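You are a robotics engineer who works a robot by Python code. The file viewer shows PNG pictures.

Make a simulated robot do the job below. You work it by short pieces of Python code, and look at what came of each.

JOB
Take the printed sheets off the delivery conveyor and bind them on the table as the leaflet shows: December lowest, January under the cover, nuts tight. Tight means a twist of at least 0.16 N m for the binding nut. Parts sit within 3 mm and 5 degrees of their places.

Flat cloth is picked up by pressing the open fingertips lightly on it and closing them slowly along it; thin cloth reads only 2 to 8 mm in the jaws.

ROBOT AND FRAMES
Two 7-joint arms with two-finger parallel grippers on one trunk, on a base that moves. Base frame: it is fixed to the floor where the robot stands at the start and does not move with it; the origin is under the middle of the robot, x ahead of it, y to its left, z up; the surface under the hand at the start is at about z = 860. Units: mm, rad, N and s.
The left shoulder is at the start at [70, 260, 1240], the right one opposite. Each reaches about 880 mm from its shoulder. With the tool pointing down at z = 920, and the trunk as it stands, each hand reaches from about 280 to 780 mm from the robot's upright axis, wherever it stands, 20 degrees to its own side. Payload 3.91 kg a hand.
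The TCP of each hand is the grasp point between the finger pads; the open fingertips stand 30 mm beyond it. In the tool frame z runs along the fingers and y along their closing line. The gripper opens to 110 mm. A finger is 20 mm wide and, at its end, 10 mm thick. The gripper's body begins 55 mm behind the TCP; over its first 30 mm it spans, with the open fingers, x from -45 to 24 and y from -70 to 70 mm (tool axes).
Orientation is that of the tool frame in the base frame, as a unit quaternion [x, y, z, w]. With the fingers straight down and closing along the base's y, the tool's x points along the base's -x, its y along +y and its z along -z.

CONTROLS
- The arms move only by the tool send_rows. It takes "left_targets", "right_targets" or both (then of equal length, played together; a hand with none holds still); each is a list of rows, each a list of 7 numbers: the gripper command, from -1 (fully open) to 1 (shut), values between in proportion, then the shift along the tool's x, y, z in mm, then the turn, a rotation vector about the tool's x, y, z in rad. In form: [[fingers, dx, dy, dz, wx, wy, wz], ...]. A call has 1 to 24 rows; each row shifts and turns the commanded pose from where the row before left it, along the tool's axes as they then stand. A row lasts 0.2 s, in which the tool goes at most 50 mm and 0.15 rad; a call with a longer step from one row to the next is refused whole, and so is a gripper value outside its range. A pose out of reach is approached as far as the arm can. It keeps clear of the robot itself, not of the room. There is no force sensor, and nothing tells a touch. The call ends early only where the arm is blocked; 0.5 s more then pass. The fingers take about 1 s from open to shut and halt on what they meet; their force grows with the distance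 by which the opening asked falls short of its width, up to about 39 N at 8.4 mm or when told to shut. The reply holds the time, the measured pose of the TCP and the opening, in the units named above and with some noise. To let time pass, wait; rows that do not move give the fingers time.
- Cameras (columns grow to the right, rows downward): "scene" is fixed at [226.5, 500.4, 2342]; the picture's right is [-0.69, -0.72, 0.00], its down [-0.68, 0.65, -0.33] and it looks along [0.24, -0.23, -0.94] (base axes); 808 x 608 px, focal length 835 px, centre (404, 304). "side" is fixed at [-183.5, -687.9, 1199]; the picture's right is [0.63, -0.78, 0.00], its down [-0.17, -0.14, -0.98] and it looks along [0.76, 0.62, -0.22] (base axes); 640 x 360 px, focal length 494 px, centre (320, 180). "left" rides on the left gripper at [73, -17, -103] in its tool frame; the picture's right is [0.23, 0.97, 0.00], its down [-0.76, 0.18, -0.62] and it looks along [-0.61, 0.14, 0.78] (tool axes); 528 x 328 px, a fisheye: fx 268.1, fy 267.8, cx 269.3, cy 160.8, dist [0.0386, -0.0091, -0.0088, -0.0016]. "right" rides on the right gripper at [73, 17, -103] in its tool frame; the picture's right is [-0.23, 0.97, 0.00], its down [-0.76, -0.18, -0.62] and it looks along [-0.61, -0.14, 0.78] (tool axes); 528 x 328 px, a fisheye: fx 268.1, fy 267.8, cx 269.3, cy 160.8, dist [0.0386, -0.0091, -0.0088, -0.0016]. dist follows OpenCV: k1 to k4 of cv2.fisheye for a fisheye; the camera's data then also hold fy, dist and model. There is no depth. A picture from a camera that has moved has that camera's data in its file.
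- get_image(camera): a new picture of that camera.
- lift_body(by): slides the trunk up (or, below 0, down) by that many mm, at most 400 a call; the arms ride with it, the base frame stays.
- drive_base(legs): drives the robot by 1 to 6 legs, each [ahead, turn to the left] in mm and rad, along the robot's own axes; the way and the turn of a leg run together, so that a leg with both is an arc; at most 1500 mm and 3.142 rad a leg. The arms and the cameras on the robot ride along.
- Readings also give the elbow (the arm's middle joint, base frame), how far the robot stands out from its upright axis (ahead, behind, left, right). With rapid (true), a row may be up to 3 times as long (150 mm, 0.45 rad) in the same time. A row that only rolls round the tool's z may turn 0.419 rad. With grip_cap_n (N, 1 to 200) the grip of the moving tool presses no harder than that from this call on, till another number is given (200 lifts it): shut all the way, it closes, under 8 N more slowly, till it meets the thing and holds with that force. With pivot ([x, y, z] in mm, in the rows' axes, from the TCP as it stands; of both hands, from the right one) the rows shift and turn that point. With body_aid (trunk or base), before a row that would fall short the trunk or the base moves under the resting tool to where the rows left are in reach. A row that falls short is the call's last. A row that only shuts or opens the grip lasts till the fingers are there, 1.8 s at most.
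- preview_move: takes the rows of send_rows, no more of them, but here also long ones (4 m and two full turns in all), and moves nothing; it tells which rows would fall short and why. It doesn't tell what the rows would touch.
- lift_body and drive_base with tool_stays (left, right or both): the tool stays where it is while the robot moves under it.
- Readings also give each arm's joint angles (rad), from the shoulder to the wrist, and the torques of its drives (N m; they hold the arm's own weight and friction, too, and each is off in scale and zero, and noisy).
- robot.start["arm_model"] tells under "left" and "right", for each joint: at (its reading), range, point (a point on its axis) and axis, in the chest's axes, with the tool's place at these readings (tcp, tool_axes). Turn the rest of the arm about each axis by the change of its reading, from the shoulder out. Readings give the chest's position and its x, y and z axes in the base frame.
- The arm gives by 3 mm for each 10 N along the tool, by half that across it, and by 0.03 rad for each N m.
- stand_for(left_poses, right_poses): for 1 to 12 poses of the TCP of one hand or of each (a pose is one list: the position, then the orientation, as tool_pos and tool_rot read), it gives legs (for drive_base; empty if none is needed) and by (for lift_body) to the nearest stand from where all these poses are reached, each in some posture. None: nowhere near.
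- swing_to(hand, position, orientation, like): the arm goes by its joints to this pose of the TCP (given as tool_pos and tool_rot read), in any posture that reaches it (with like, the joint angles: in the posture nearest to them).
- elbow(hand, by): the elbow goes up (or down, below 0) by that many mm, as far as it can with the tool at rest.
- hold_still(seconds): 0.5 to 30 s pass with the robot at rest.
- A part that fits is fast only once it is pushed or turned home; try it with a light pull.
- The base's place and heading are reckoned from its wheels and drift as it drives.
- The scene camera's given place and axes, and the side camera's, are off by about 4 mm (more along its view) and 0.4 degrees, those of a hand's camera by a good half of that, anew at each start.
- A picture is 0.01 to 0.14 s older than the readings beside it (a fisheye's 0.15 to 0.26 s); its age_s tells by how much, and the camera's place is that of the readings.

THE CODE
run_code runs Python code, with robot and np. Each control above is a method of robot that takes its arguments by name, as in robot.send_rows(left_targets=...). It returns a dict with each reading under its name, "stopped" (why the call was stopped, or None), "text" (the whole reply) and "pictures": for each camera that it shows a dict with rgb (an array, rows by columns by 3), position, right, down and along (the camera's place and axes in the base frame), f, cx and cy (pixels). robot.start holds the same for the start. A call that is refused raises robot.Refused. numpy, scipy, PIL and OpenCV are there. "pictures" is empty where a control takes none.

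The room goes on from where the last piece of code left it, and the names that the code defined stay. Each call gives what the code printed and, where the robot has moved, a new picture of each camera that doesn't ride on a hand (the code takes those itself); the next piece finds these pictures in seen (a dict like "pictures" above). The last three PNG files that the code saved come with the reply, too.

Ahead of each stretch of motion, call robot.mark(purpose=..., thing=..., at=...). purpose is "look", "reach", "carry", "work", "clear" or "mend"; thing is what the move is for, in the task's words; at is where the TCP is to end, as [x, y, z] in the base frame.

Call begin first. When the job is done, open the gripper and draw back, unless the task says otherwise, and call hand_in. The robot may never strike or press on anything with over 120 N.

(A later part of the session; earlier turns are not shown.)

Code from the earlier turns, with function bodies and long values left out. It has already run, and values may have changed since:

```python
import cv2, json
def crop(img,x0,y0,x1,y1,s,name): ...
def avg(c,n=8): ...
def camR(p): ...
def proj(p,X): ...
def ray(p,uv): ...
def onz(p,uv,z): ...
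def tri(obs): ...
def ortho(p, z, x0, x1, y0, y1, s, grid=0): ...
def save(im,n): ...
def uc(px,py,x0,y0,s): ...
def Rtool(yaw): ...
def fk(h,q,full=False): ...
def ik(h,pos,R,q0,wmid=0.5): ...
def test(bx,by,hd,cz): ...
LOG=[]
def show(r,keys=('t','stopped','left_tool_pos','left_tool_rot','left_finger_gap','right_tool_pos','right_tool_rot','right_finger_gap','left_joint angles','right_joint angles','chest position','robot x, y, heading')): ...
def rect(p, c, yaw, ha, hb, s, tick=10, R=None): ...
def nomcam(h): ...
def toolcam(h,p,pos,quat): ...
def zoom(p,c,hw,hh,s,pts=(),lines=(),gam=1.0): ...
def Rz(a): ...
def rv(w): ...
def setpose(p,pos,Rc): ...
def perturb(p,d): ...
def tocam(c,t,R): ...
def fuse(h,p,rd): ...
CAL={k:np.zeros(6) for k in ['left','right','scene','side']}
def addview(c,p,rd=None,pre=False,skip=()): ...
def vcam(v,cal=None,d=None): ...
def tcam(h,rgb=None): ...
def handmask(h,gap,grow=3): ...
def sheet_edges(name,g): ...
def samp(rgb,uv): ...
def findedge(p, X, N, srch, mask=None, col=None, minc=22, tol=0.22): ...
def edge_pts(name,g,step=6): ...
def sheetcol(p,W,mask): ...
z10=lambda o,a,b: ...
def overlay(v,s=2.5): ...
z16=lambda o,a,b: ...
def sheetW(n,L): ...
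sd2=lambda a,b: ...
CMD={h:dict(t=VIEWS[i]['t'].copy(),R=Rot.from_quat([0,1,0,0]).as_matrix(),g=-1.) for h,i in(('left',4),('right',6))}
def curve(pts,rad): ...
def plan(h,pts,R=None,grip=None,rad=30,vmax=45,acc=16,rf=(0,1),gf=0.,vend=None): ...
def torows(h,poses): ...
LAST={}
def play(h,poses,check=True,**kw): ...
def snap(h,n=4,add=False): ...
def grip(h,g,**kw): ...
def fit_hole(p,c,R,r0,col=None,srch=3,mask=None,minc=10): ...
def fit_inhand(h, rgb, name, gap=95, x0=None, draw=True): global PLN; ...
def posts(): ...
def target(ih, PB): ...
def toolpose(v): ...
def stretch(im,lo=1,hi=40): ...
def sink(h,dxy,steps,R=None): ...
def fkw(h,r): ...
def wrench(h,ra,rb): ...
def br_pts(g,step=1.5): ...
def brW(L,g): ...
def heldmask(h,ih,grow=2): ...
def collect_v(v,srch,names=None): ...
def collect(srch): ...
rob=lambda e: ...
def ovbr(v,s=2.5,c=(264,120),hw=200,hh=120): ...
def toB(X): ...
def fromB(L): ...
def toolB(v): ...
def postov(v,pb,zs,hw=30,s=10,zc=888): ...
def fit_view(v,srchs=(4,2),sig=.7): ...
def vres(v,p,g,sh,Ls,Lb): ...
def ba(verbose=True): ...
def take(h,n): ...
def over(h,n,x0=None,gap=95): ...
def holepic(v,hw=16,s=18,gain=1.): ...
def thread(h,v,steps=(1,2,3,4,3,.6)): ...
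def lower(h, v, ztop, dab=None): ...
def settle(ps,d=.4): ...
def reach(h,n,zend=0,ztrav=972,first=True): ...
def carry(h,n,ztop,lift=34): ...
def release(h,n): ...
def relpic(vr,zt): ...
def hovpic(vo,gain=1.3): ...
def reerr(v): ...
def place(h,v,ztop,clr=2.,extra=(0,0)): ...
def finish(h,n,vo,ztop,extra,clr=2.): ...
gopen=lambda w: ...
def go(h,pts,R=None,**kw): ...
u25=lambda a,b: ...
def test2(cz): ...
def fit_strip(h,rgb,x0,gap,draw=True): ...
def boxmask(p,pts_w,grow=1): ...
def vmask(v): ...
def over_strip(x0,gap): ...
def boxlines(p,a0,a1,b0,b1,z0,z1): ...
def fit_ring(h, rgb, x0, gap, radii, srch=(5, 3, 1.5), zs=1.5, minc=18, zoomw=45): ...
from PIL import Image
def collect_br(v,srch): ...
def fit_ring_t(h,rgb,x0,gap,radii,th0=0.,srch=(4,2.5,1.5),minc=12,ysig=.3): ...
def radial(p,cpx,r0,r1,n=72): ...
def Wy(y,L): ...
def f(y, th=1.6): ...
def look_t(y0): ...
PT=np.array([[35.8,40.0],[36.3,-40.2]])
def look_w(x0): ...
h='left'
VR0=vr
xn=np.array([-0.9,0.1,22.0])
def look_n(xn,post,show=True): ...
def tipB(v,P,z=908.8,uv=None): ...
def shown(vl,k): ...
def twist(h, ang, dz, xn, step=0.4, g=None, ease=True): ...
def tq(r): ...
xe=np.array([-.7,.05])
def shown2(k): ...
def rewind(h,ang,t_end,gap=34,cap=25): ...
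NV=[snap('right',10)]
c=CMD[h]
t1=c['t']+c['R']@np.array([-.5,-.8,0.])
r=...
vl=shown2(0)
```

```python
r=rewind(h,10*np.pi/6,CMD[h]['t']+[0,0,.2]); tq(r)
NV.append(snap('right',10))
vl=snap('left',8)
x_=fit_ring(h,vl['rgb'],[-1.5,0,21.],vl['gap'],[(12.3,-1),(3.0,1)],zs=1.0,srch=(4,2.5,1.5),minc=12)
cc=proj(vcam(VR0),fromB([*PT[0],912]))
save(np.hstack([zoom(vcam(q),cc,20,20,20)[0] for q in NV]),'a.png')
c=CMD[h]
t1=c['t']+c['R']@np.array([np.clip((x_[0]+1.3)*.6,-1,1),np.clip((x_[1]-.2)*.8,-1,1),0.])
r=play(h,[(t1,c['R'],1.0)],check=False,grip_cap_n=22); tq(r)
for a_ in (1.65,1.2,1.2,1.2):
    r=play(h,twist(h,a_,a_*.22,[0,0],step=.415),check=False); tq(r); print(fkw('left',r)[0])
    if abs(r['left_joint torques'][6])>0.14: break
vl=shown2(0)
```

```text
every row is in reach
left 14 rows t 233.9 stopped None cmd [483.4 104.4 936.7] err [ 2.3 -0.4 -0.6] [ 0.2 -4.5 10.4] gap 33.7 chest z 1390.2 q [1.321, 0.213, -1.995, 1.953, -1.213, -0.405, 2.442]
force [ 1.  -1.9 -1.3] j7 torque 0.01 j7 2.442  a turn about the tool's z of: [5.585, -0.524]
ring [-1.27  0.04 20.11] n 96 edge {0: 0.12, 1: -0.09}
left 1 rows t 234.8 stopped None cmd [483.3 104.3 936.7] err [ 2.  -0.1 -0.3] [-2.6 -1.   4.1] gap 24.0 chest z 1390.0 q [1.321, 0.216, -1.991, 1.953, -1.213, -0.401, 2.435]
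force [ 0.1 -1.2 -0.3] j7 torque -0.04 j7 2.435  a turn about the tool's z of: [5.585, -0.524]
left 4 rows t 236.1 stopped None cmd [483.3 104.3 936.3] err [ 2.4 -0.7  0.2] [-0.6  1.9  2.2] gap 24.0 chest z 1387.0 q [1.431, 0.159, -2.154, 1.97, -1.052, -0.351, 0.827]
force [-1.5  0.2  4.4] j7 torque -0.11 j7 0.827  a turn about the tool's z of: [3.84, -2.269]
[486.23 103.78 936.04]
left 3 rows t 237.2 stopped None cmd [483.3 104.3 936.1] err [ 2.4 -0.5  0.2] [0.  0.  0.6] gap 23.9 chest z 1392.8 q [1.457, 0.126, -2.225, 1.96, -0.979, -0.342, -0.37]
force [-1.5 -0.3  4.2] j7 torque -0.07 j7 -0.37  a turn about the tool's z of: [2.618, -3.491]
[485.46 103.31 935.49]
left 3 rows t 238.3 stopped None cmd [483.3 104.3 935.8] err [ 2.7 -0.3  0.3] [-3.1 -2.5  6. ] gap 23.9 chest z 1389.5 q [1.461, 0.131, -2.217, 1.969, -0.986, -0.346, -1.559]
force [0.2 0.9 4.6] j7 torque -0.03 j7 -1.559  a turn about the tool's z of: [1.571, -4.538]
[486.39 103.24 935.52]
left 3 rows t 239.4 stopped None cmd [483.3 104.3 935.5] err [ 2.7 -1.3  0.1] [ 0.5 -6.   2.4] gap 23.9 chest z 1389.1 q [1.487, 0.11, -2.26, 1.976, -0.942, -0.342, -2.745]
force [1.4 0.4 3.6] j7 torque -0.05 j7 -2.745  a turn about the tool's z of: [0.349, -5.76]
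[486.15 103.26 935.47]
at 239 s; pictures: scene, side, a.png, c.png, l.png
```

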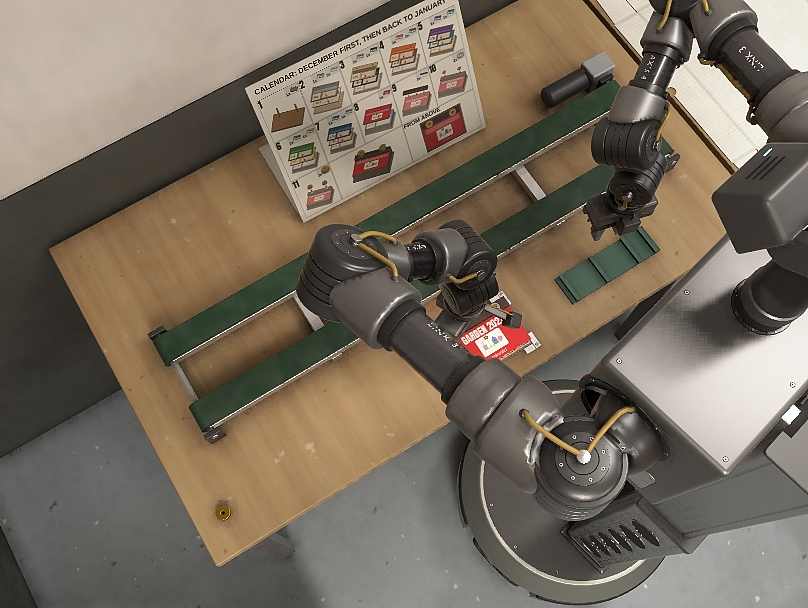

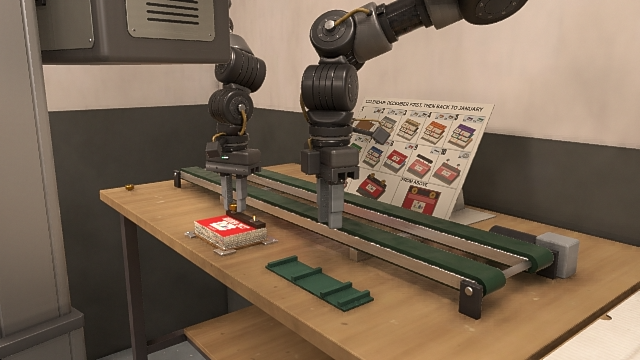

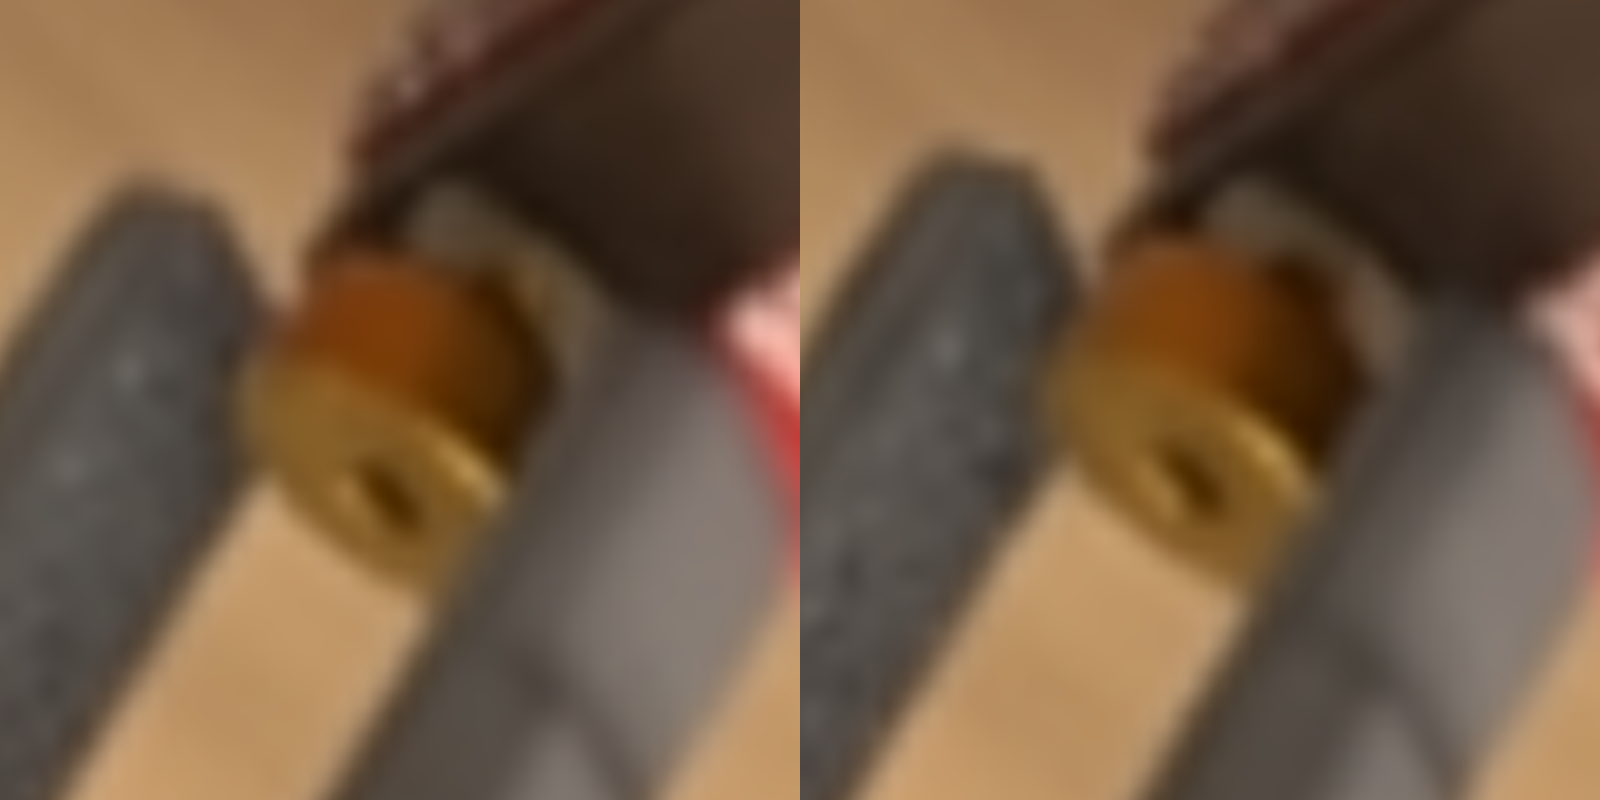

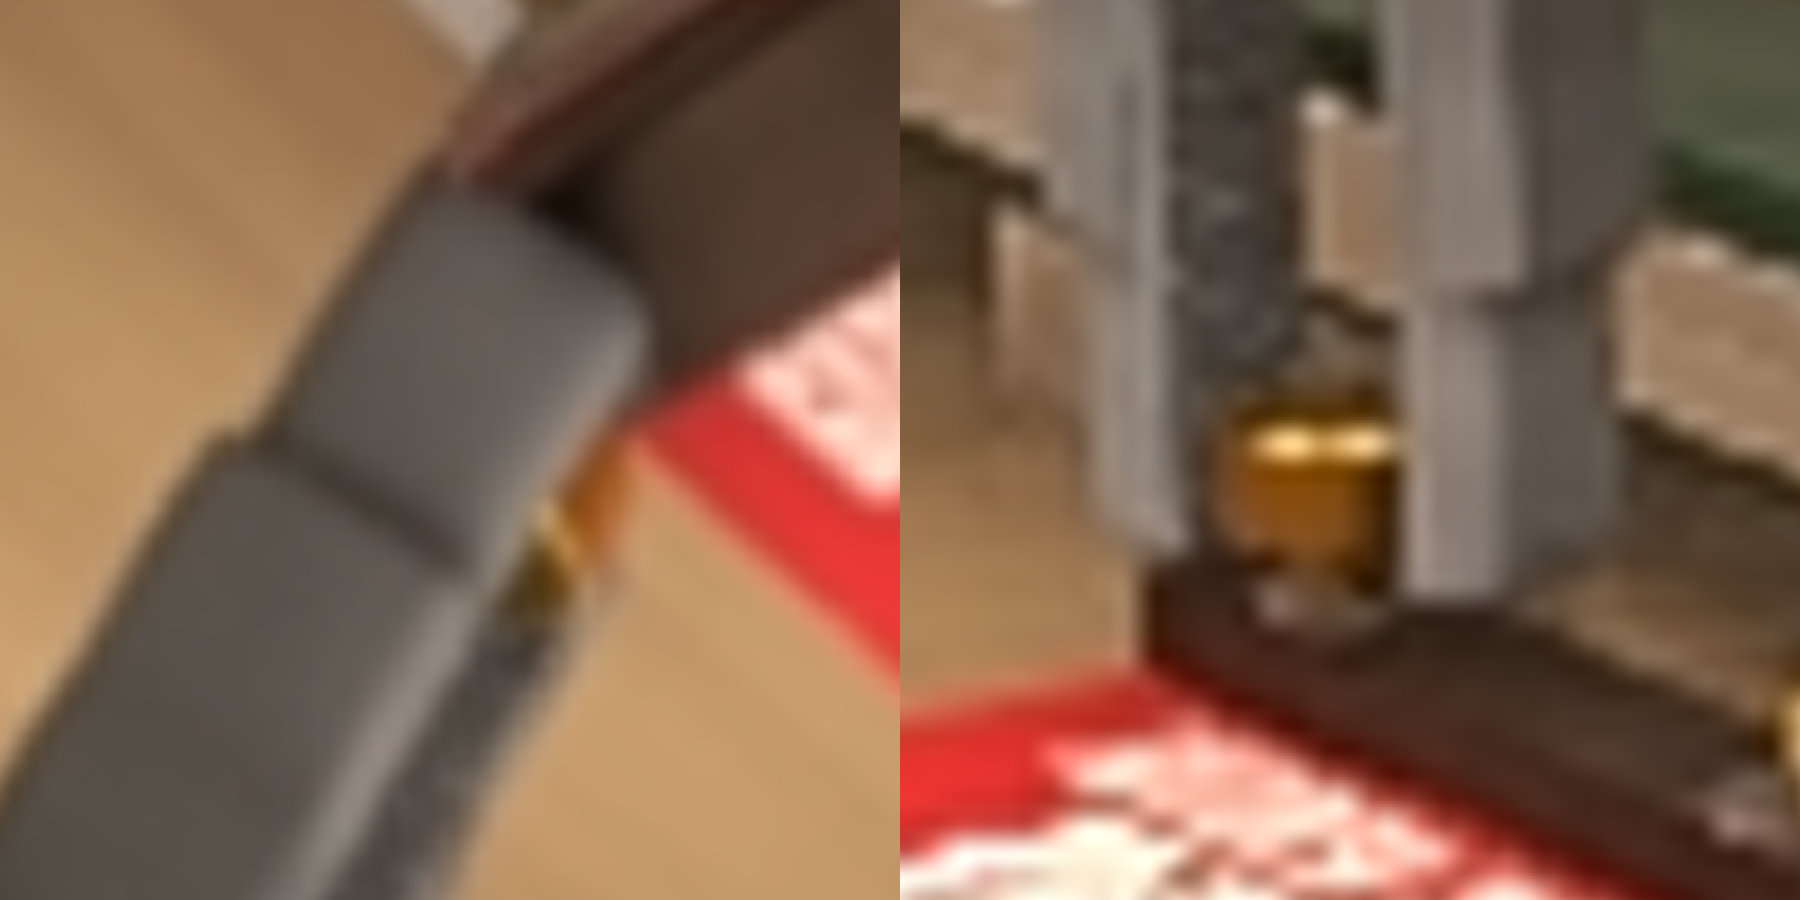

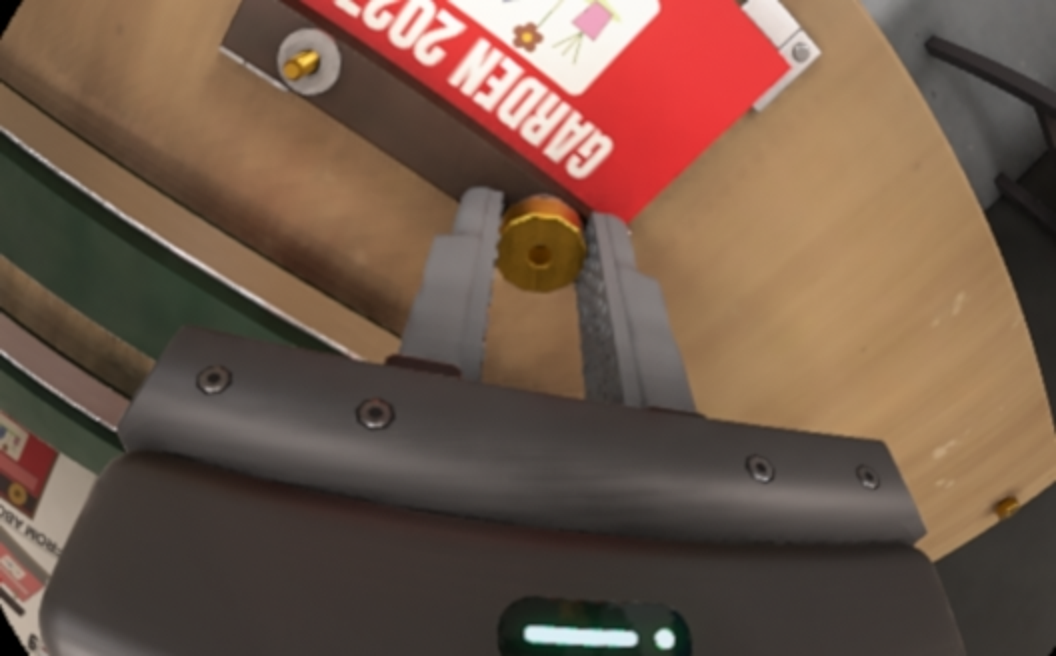

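```python
def bite(k,up=.6,cap=22):
    r=rewind(h,10*np.pi/6,CMD[h]['t']+[0,0,up]); tq(r)
    NV.append(snap('right',10))
    vl=snap('left',8)
    x_=fit_ring(h,vl['rgb'],[-1.5,0,21.],vl['gap'],[(12.3,-1),(3.0,1)],zs=1.0,srch=(4,2.5,1.5),minc=12)
    cc=proj(vcam(VR0),fromB([*PT[k],912]))
    save(np.hstack([zoom(vcam(q),cc,20,20,15)[0] for q in NV[-3:]]),'a.png')
    c=CMD[h]
    t1=c['t']+c['R']@np.array([np.clip((x_[0]+1.3)*.6,-1,1),np.clip((x_[1]-.2)*.8,-1,1),0.])
    r=play(h,[(t1,c['R'],1.0)],check=False,grip_cap_n=cap); tq(r)
def stroke(steps,lim=.15):
    for a_ in steps:
        r=play(h,twist(h,a_,a_*.17,[0,0],step=.415),check=False); tq(r)
        if abs(r['left_joint torques'][6])>lim: print('twist rose'); return True
    return False
bite(0)
stroke((1.65,1.2,1.2,1.2))
vl=shown2(0)
```

```text
every row is in reach
left 14 rows t 243.0 stopped None cmd [483.3 104.3 936.1] err [ 4.  -1.5 -0.5] [ 1.  -2.7 11.8] gap 33.9 chest z 1388.6 q [1.302, 0.223, -1.963, 1.951, -1.243, -0.414, 2.423]
force [ 2.5 -0.6 -2.4] j7 torque -0.03 j7 2.423  a turn about the tool's z of: [5.585, -0.524]
ring [-1.64  0.74 19.74] n 94 edge {0: 0.15, 1: -0.15}
left 1 rows t 244.1 stopped None cmd [483.8 104.4 936.1] err [ 3.  -1.4 -0.7] [ 1.  -2.7  4.7] gap 22.5 chest z 1388.6 q [1.3, 0.225, -1.963, 1.953, -1.243, -0.414, 2.416]
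force [ 0.9 -0.9 -1. ] j7 torque -0.07 j7 2.416  a turn about the tool's z of: [5.585, -0.524]
left 4 rows t 245.4 stopped None cmd [483.8 104.4 935.9] err [ 3.8 -1.5 -0.7] [-1.9 -0.6  6.1] gap 22.5 chest z 1389.3 q [1.395, 0.178, -2.112, 1.96, -1.091, -0.372, 0.792]
force [ 2.4  1.4 -0.6] j7 torque -0.08 j7 0.792  a turn about the tool's z of: [3.84, -2.269]
left 3 rows t 246.4 stopped None cmd [483.8 104.4 935.7] err [ 2.8 -0.6 -2.3] [-3.3  3.1  3.9] gap 22.5 chest z 1388.1 q [1.468, 0.129, -2.222, 1.97, -0.977, -0.337, -0.375]
force [-1.2 -0.8  0.2] j7 torque 0.01 j7 -0.375  a turn about the tool's z of: [2.618, -3.491]
left 3 rows t 247.7 stopped None cmd [483.8 104.4 935.5] err [ 2.7 -0.5 -2.3] [1.8 4.1 4.4] gap 22.5 chest z 1392.8 q [1.449, 0.131, -2.217, 1.955, -0.984, -0.346, -1.587]
force [-2.8 -0.4 -0.2] j7 torque 0.0 j7 -1.587  a turn about the tool's z of: [1.396, -4.712]
left 3 rows t 248.8 stopped None cmd [483.8 104.4 935.3] err [ 2.  -1.1 -1.2] [2.  0.2 2.3] gap 22.5 chest z 1388.1 q [1.489, 0.106, -2.265, 1.97, -0.937, -0.332, -2.763]
force [-1.3  0.4  2.1] j7 torque -0.1 j7 -2.763  a turn about the tool's z of: [0.349, -5.76]
at 249 s; pictures: scene, side, a.png, c.png, l.png
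```

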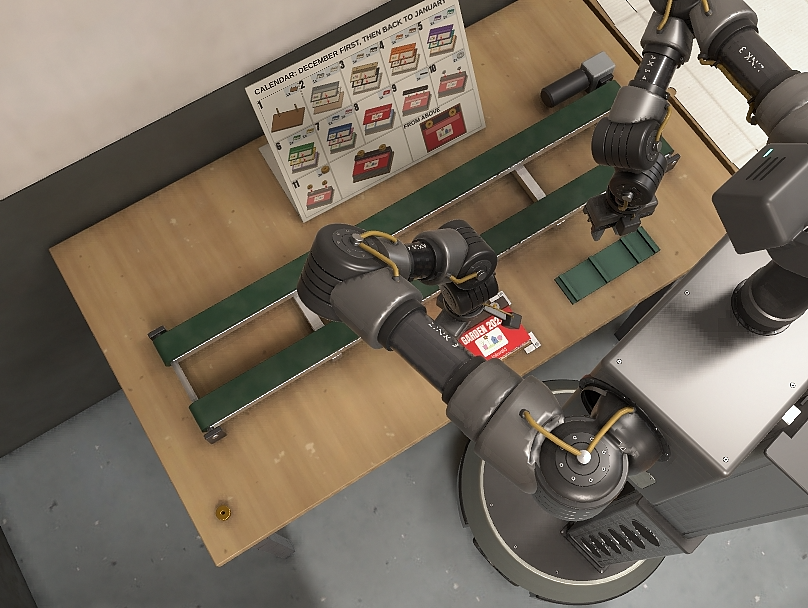

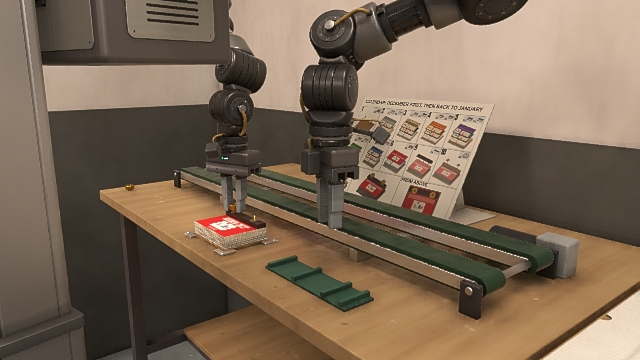

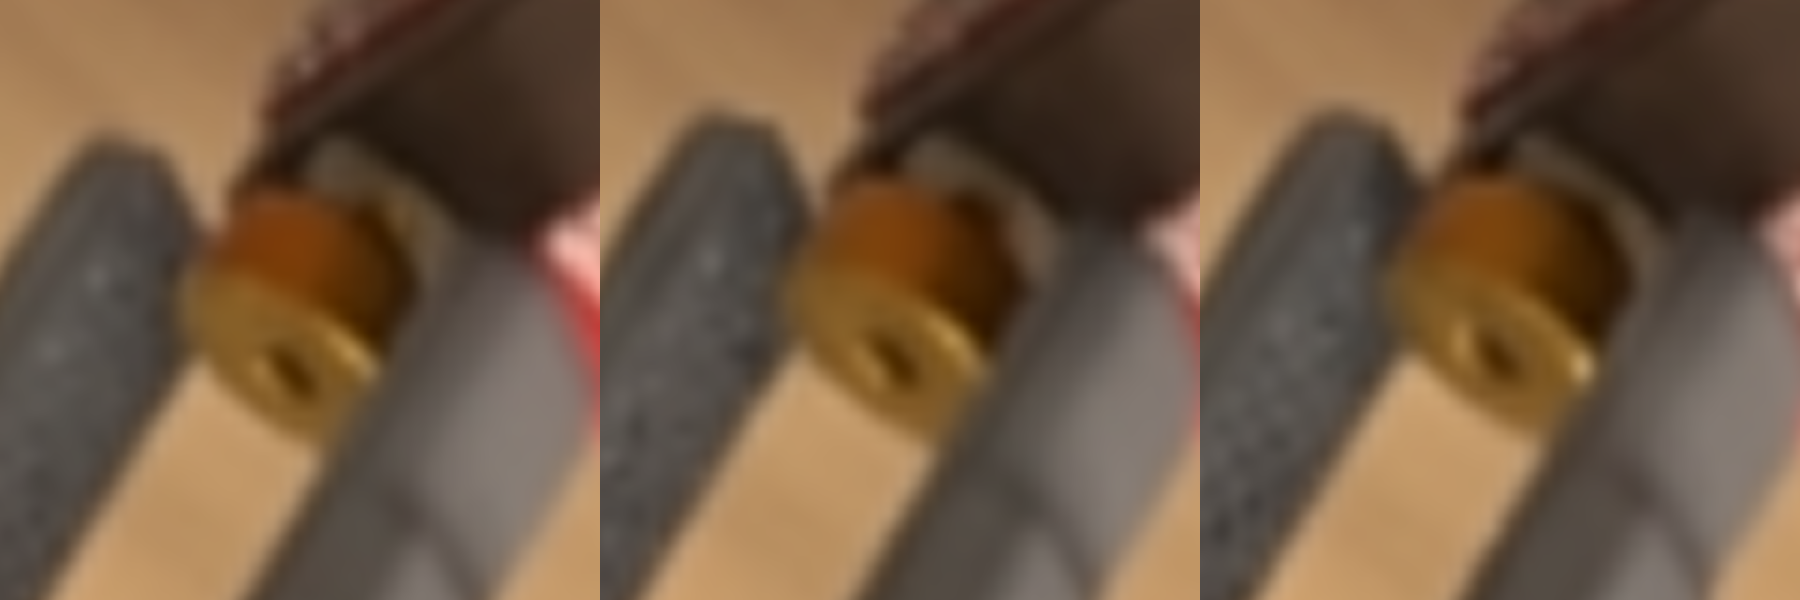

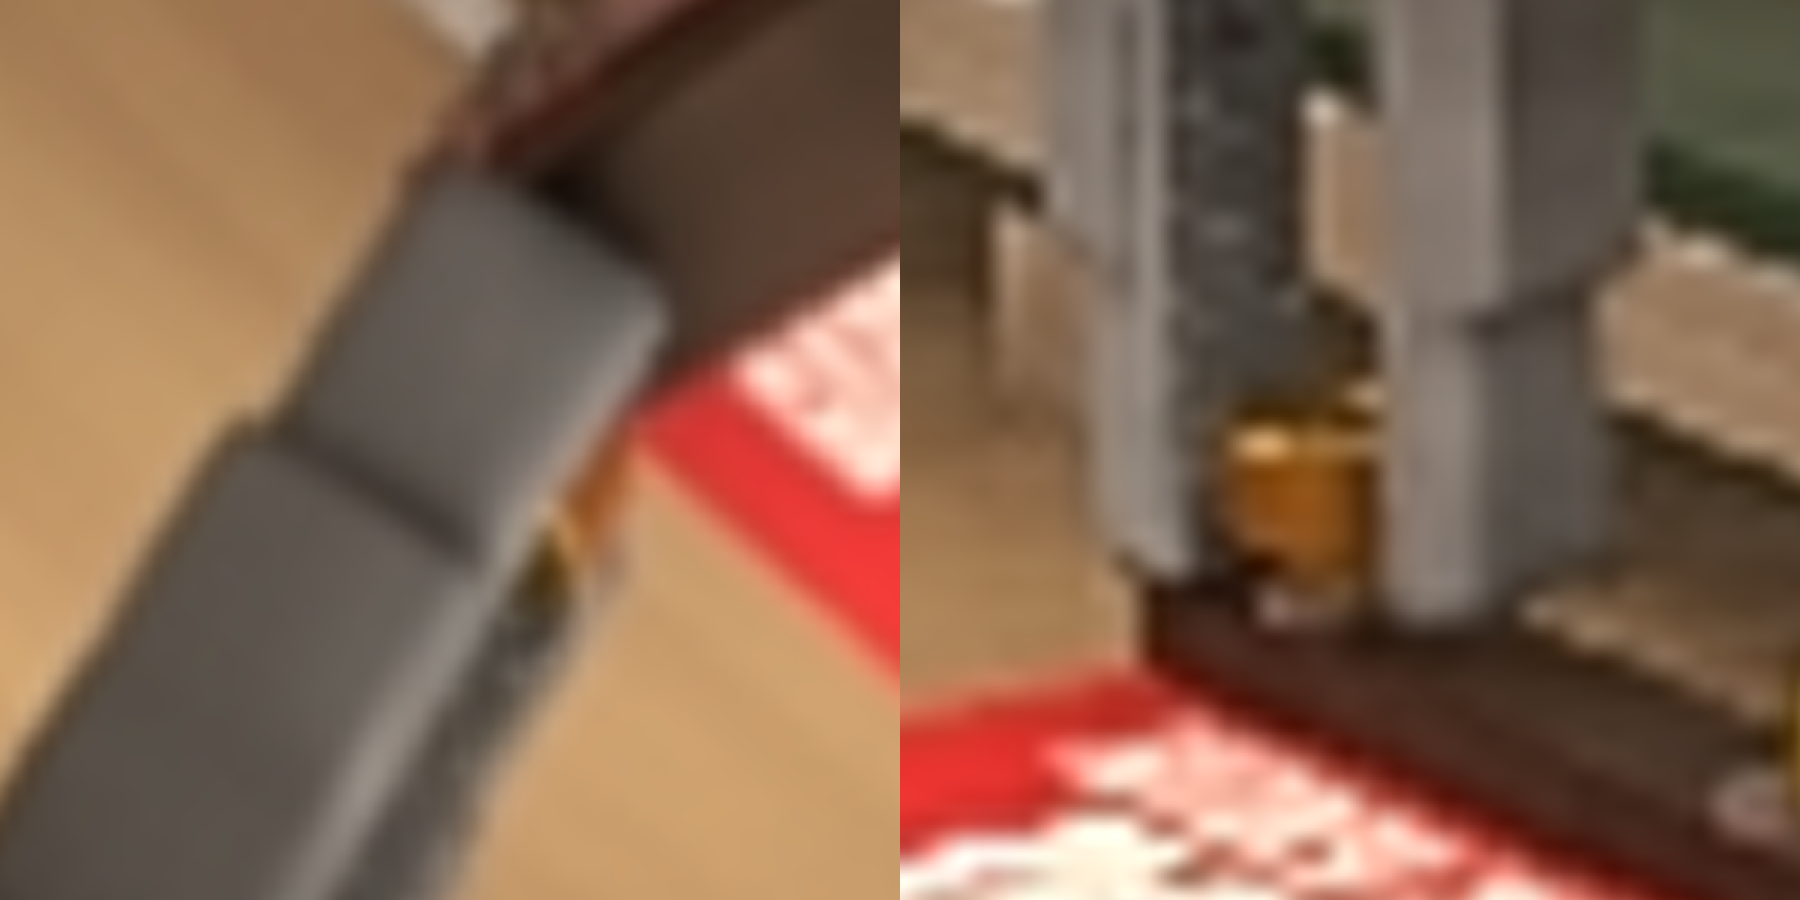

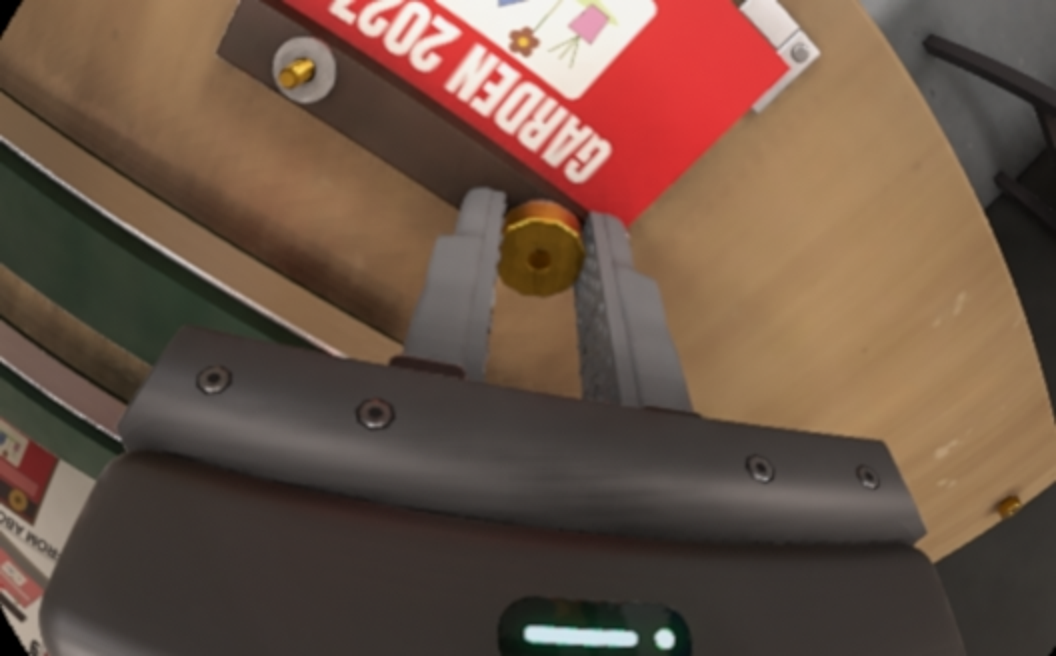

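```python
bite(0,up=2.0)
stroke((1.2,.83,.83,.83,.83,.72))
vl=shown2(0)
```

```text
every row is in reach
left 14 rows t 252.3 stopped None cmd [483.8 104.4 937.3] err [ 2.8 -0.6 -2.4] [-0.9 -1.8  9.8] gap 33.5 chest z 1391.2 q [1.304, 0.222, -1.974, 1.948, -1.232, -0.412, 2.405]
force [ 0.7 -0.2 -1.3] j7 torque -0.03 j7 2.405  a turn about the tool's z of: [5.585, -0.524]
ring [-1.26  0.37 20.71] n 95 edge {0: 0.02, 1: -0.09}
left 1 rows t 253.7 stopped None cmd [483.9 104.5 937.3] err [ 2.8 -0.9 -2.3] [0.  0.  9.8] gap 23.7 chest z 1391.2 q [1.304, 0.222, -1.972, 1.946, -1.232, -0.41, 2.403]
force [-0.4 -0.6 -3. ] j7 torque 0.04 j7 2.403  a turn about the tool's z of: [5.585, -0.524]
left 3 rows t 254.8 stopped None cmd [483.9 104.5 937. ] err [ 2.3 -1.2 -2.1] [-1.7 -1.   6.9] gap 23.7 chest z 1390.4 q [1.379, 0.187, -2.082, 1.96, -1.124, -0.379, 1.229]
force [-0.9 -0.6 -3.2] j7 torque -0.03 j7 1.229  a turn about the tool's z of: [4.363, -1.745]
left 2 rows t 255.6 stopped None cmd [483.9 104.5 936.9] err [ 2.5 -0.6 -2. ] [-0.2  2.   2.4] gap 23.7 chest z 1389.4 q [1.426, 0.159, -2.159, 1.963, -1.044, -0.354, 0.408]
force [-2.2 -0.6 -4.2] j7 torque -0.11 j7 0.408  a turn about the tool's z of: [3.491, -2.618]
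left 2 rows t 256.5 stopped None cmd [483.9 104.5 936.8] err [ 2.3 -0.7 -1.8] [-2.5 -1.3  8.9] gap 23.7 chest z 1389.5 q [1.45, 0.14, -2.197, 1.97, -1.005, -0.349, -0.4]
force [-2.7 -0.7 -2.5] j7 torque 0.03 j7 -0.4  a turn about the tool's z of: [2.618, -3.491]
left 2 rows t 257.5 stopped None cmd [483.9 104.5 936.6] err [ 2.4 -0.9 -1.7] [2.8 0.2 8.3] gap 24.0 chest z 1390.1 q [1.452, 0.134, -2.206, 1.965, -0.998, -0.346, -1.227]
force [-1.5 -1.4 -3.3] j7 torque -0.23 j7 -1.227  a turn about the tool's z of: [1.745, -4.189]
twist rose
at 257 s; pictures: scene, side, a.png, c.png, l.png
```

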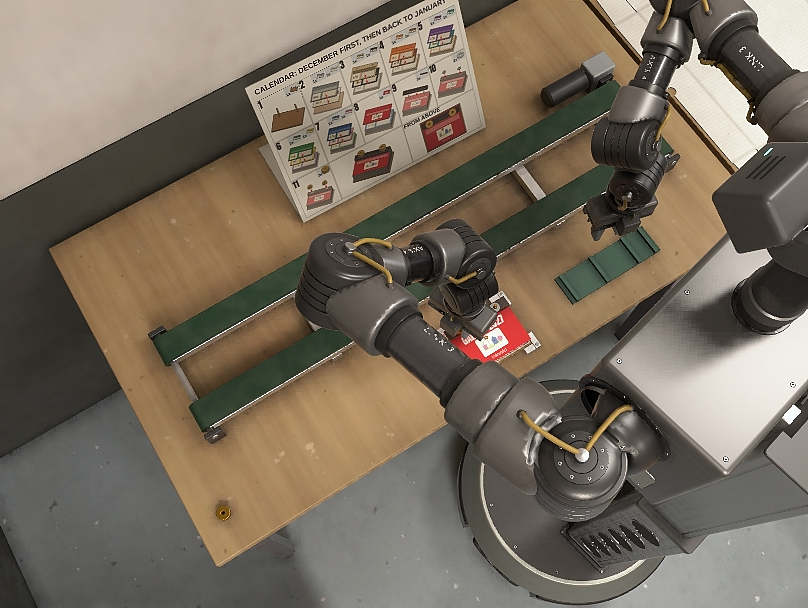

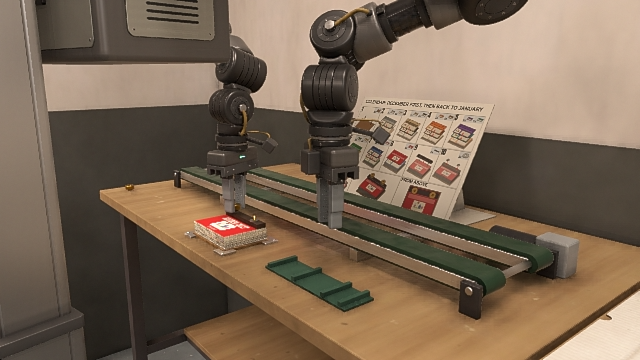

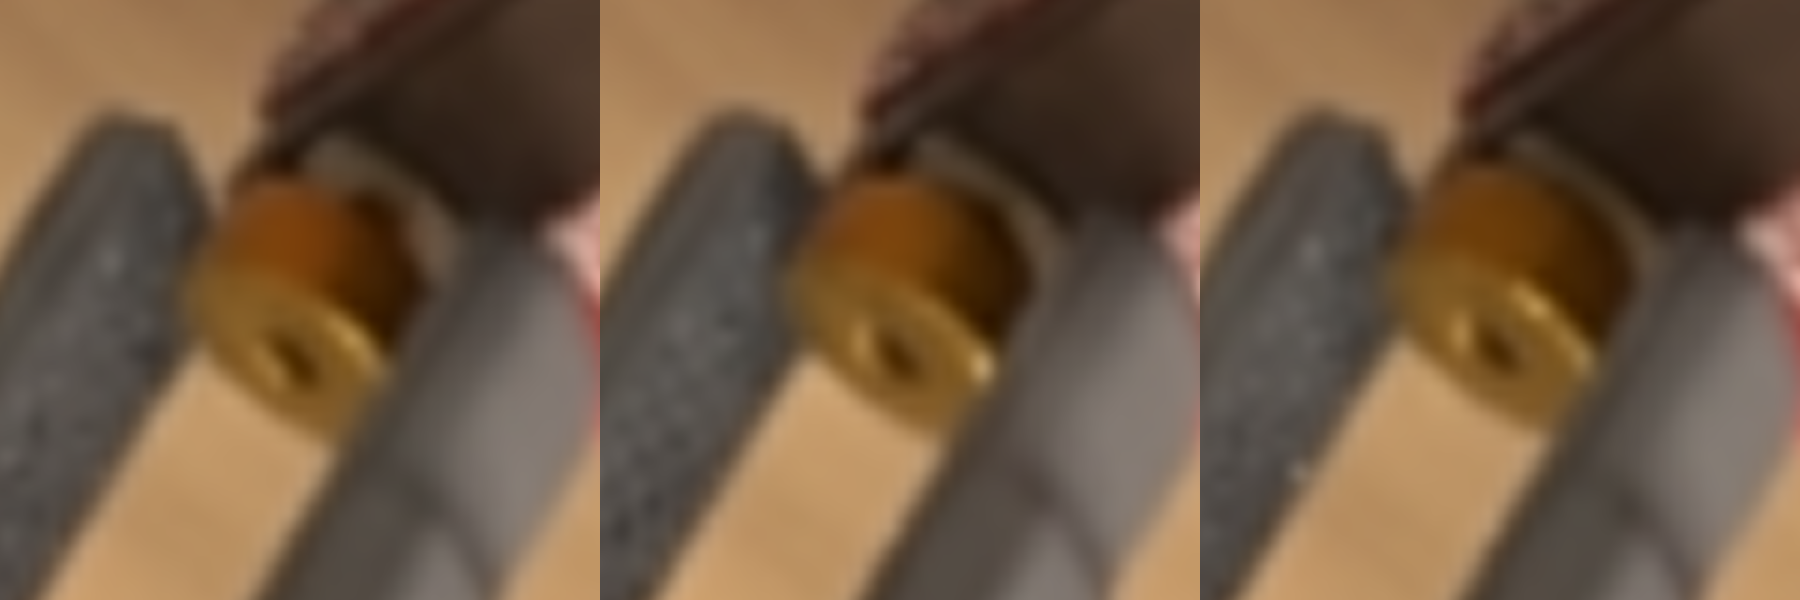

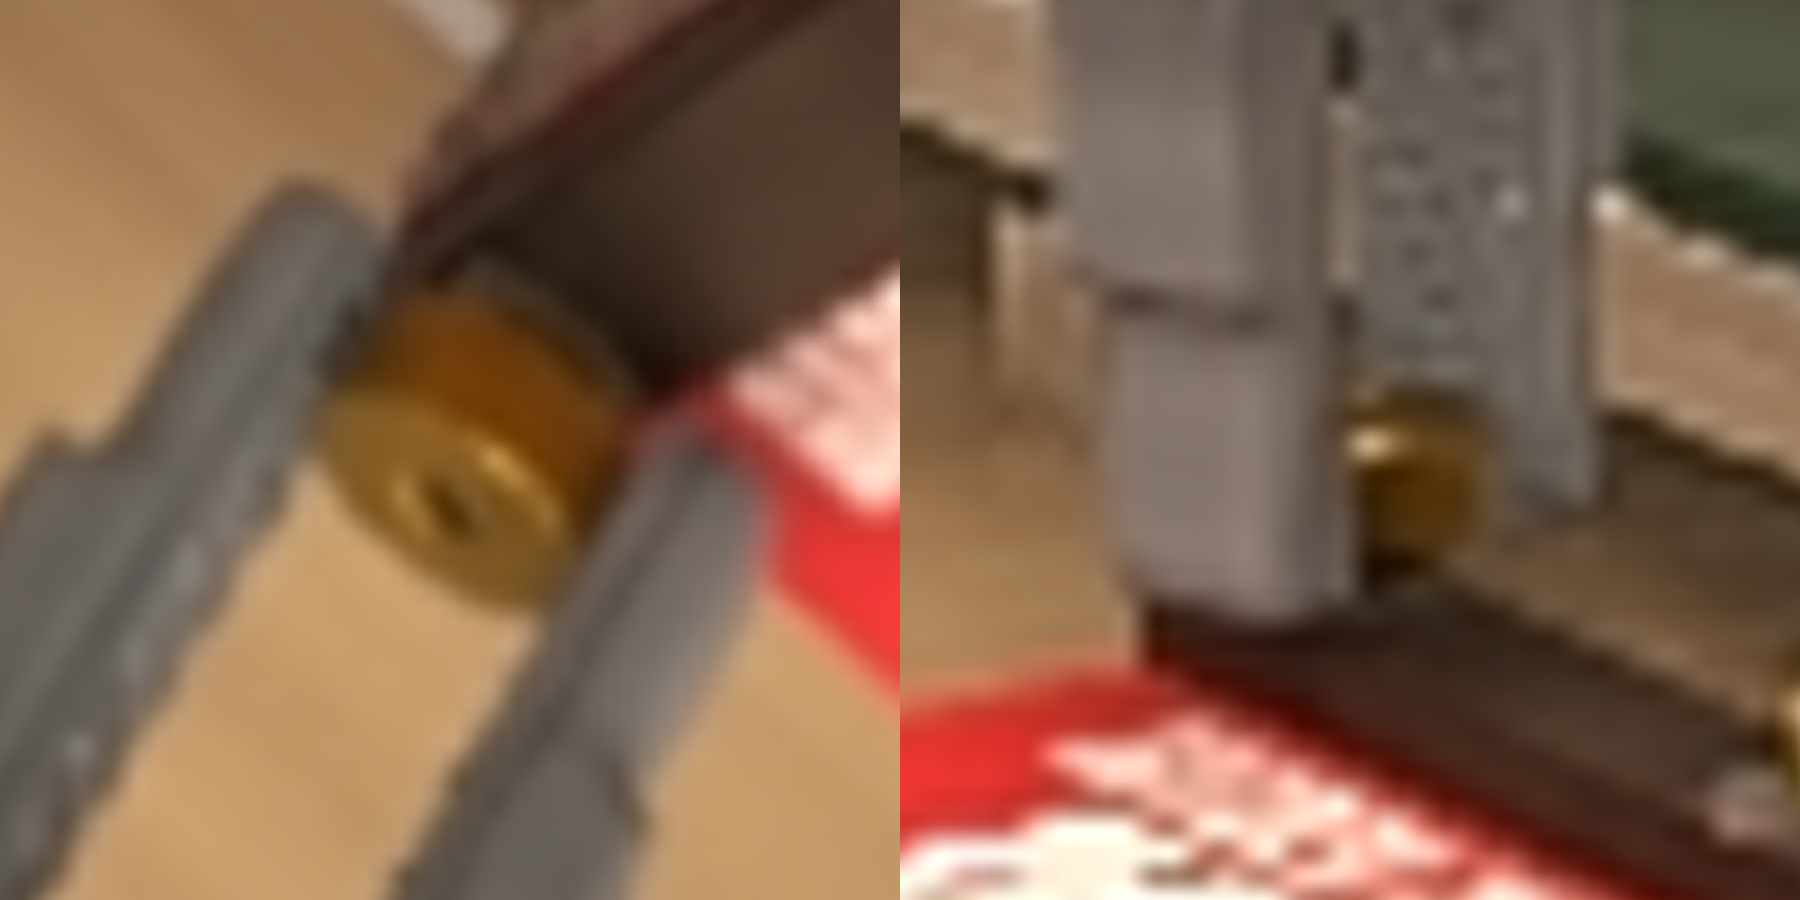

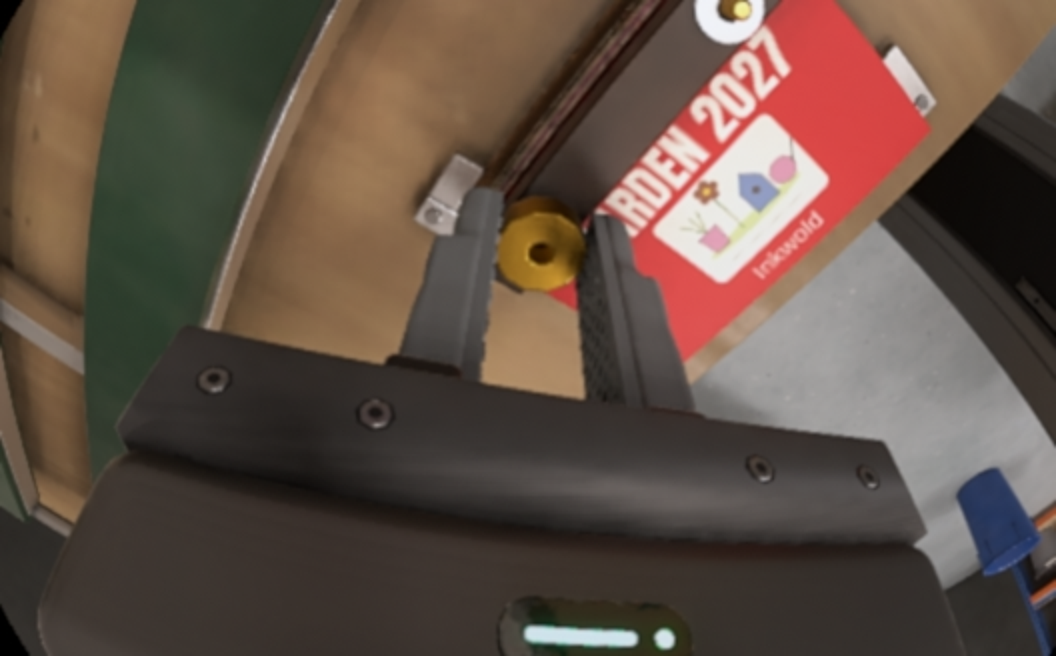

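```python
g_=robot.get_image(camera='side'); print([k for k in g_.keys()])
def j7(n=10):
    v=[robot.get_image(camera='side').get('left_joint torques',[np.nan]*7)[6] for _ in range(n)]
    return np.round(np.mean(v),3),np.round(np.std(v),3)
print(j7())
free=[rr['left_joint torques'][6] for rr in LOG if 219<rr['t']<257]; print(np.mean(free),np.std(free))
```

```text
['stopped', 'text', 'taken', 'pictures']
(np.float64(nan), np.float64(nan))
-0.035217391304347825 0.04835283051985337
at 257 s; pictures: none, as the robot has not moved
```

```python
vb=snap('left',6)
r=play(h,twist(h,0.24,1.4,[0,0],step=.12),check=False); tq(r)
va=snap('left',6); p=tcam(h,va['rgb']); cc=proj(p,np.array([-1.3,.2,21]))
save(np.hstack([zoom(tcam(h,q['rgb']),cc,40,40,11)[0] for q in (vb,va)]),'a.png')
```

```text
left 2 rows t 258.3 stopped None cmd [483.9 104.5 935.2] err [ 2.8 -1.8 -1. ] [ 1.3 -1.5  6.2] gap 24.1 chest z 1390.2 q [1.463, 0.126, -2.227, 1.965, -0.977, -0.344, -1.466]
force [ 0.9 -2.6  2.3] j7 torque -0.14 j7 -1.466  a turn about the tool's z of: [1.571, -4.538]
at 258 s; pictures: scene, side, a.png
```

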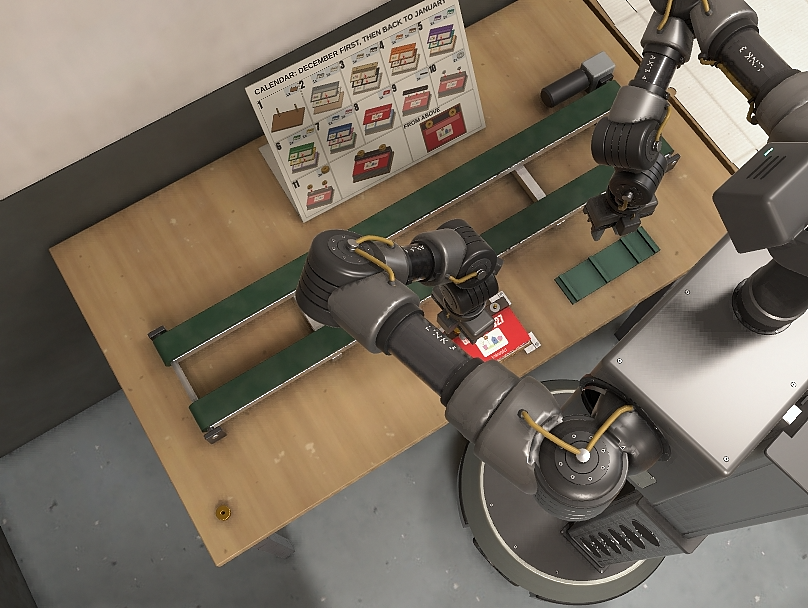

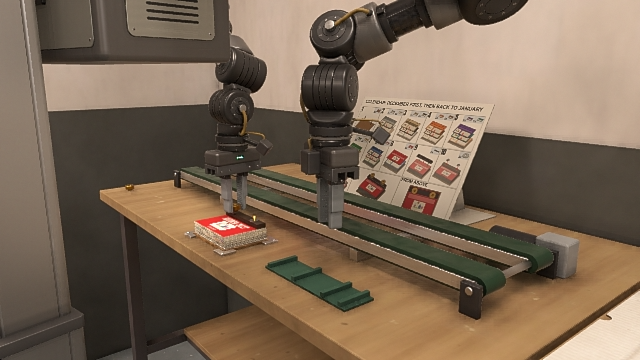

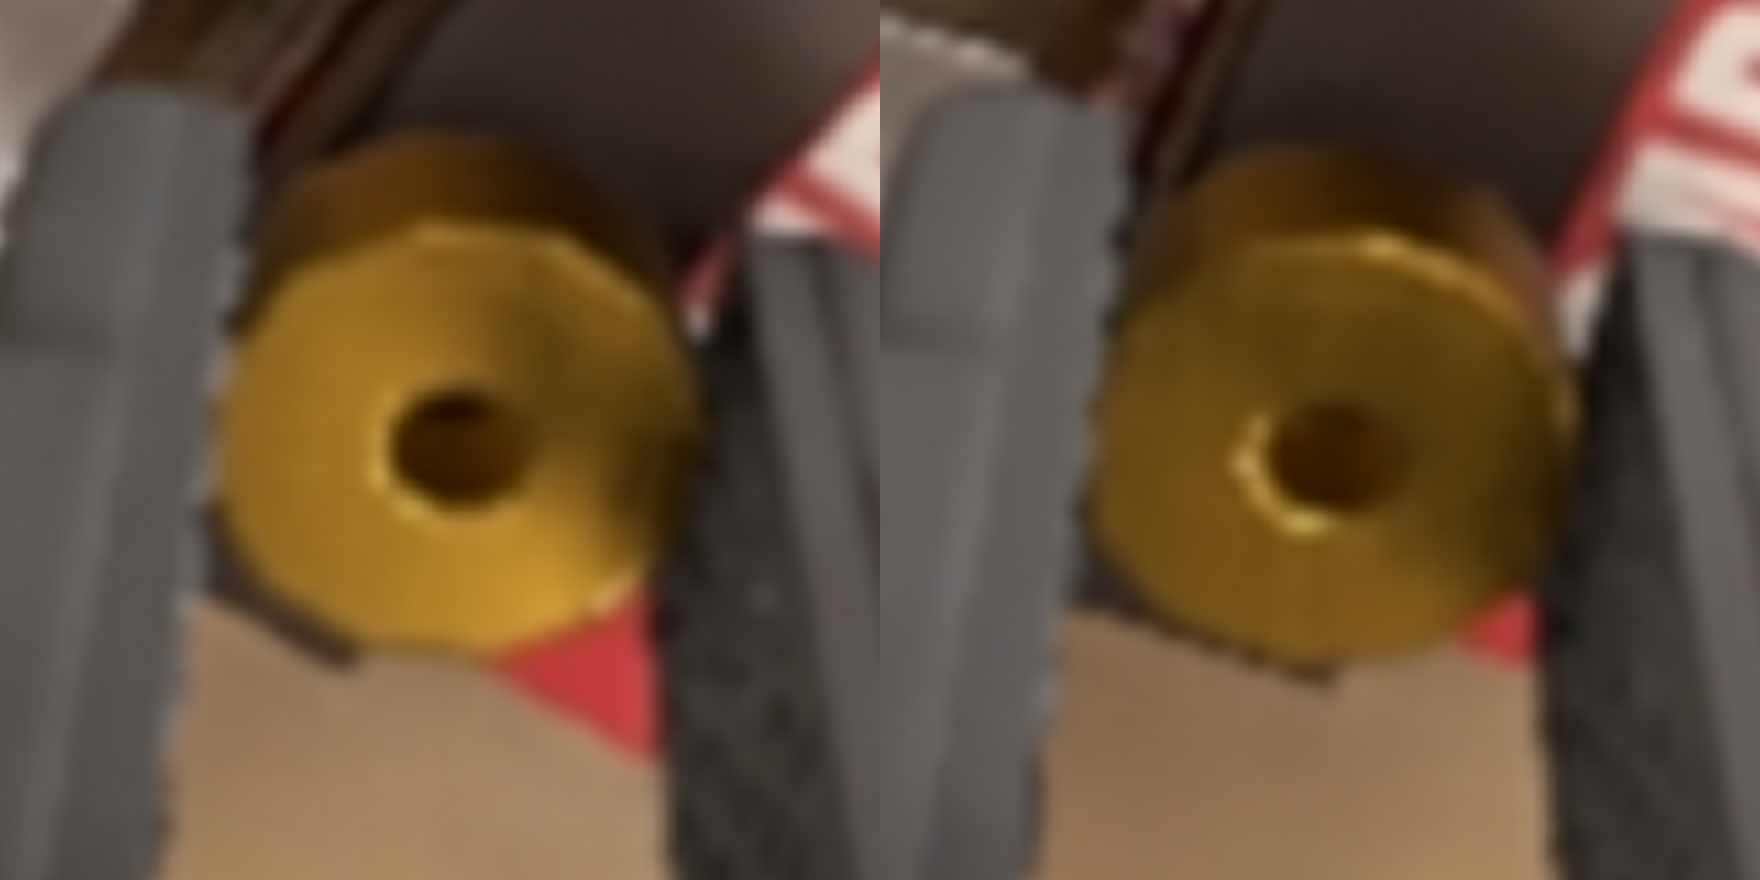

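```python
r=grip(h,1.0,grip_cap_n=200); tq(r)
v1=snap('left',6)
r=play(h,twist(h,0.26,0.1,[0,0],step=.13),check=False); tq(r)
v2=snap('left',6)
def nuttop(vv,x=None):
    p=tcam('left',vv['rgb']); x=fit_ring('left',vv['rgb'],[-1.5,.2,20.5],vv['gap'],[(12.3,-1),(3.0,1)],zs=.5,srch=(4,2.5,1.5),minc=12)
    g=np.arange(-18,18,.06); X,Y=np.meshgrid(g,g); Pn=np.stack([-Y,X,0*X],-1)+x
    im=np.ascontiguousarray(np.clip(samp(vv['rgb'],proj(p,Pn.reshape(-1,3)).reshape(len(g),len(g),2))*1.4,0,255).astype(np.uint8))
    for a in np.radians(np.arange(0,360,30)):
        cv2.line(im,(int(300+225*np.sin(a)),int(300-225*np.cos(a))),(int(300+250*np.sin(a)),int(300-250*np.cos(a))),(0,255,255),1)
    return im
save(np.hstack([nuttop(q) for q in (va,v1,v2)]),'a.png')
```

```text
left 1 rows t 259.3 stopped None cmd [483.9 104.5 935.2] err [ 2.8 -1.8 -1. ] [ 1.3 -1.5  6.2] gap 23.8 chest z 1390.1 q [1.463, 0.126, -2.227, 1.967, -0.977, -0.344, -1.466]
force [ 0.2 -2.6  4.1] j7 torque -0.05 j7 -1.466  a turn about the tool's z of: [1.571, -4.538]
left 2 rows t 260.1 stopped None cmd [483.9 104.5 935.1] err [ 2.7 -2.1 -1.1] [ 2.8 -0.5  8.4] gap 22.5 chest z 1392.7 q [1.438, 0.14, -2.196, 1.958, -1.009, -0.353, -1.735]
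force [-0.9 -0.3  2.9] j7 torque -0.18 j7 -1.735  a turn about the tool's z of: [1.396, -4.712]
ring [-1.73  0.73 20.42] n 62 edge {0: 0.01, 1: -0.43}
ring [-1.42  0.95 20.42] n 58 edge {0: 0.09, 1: -0.19}
ring [-1.83  0.4  20.4 ] n 65 edge {0: 0.13, 1: -0.11}
at 260 s; pictures: scene, side, a.png
```

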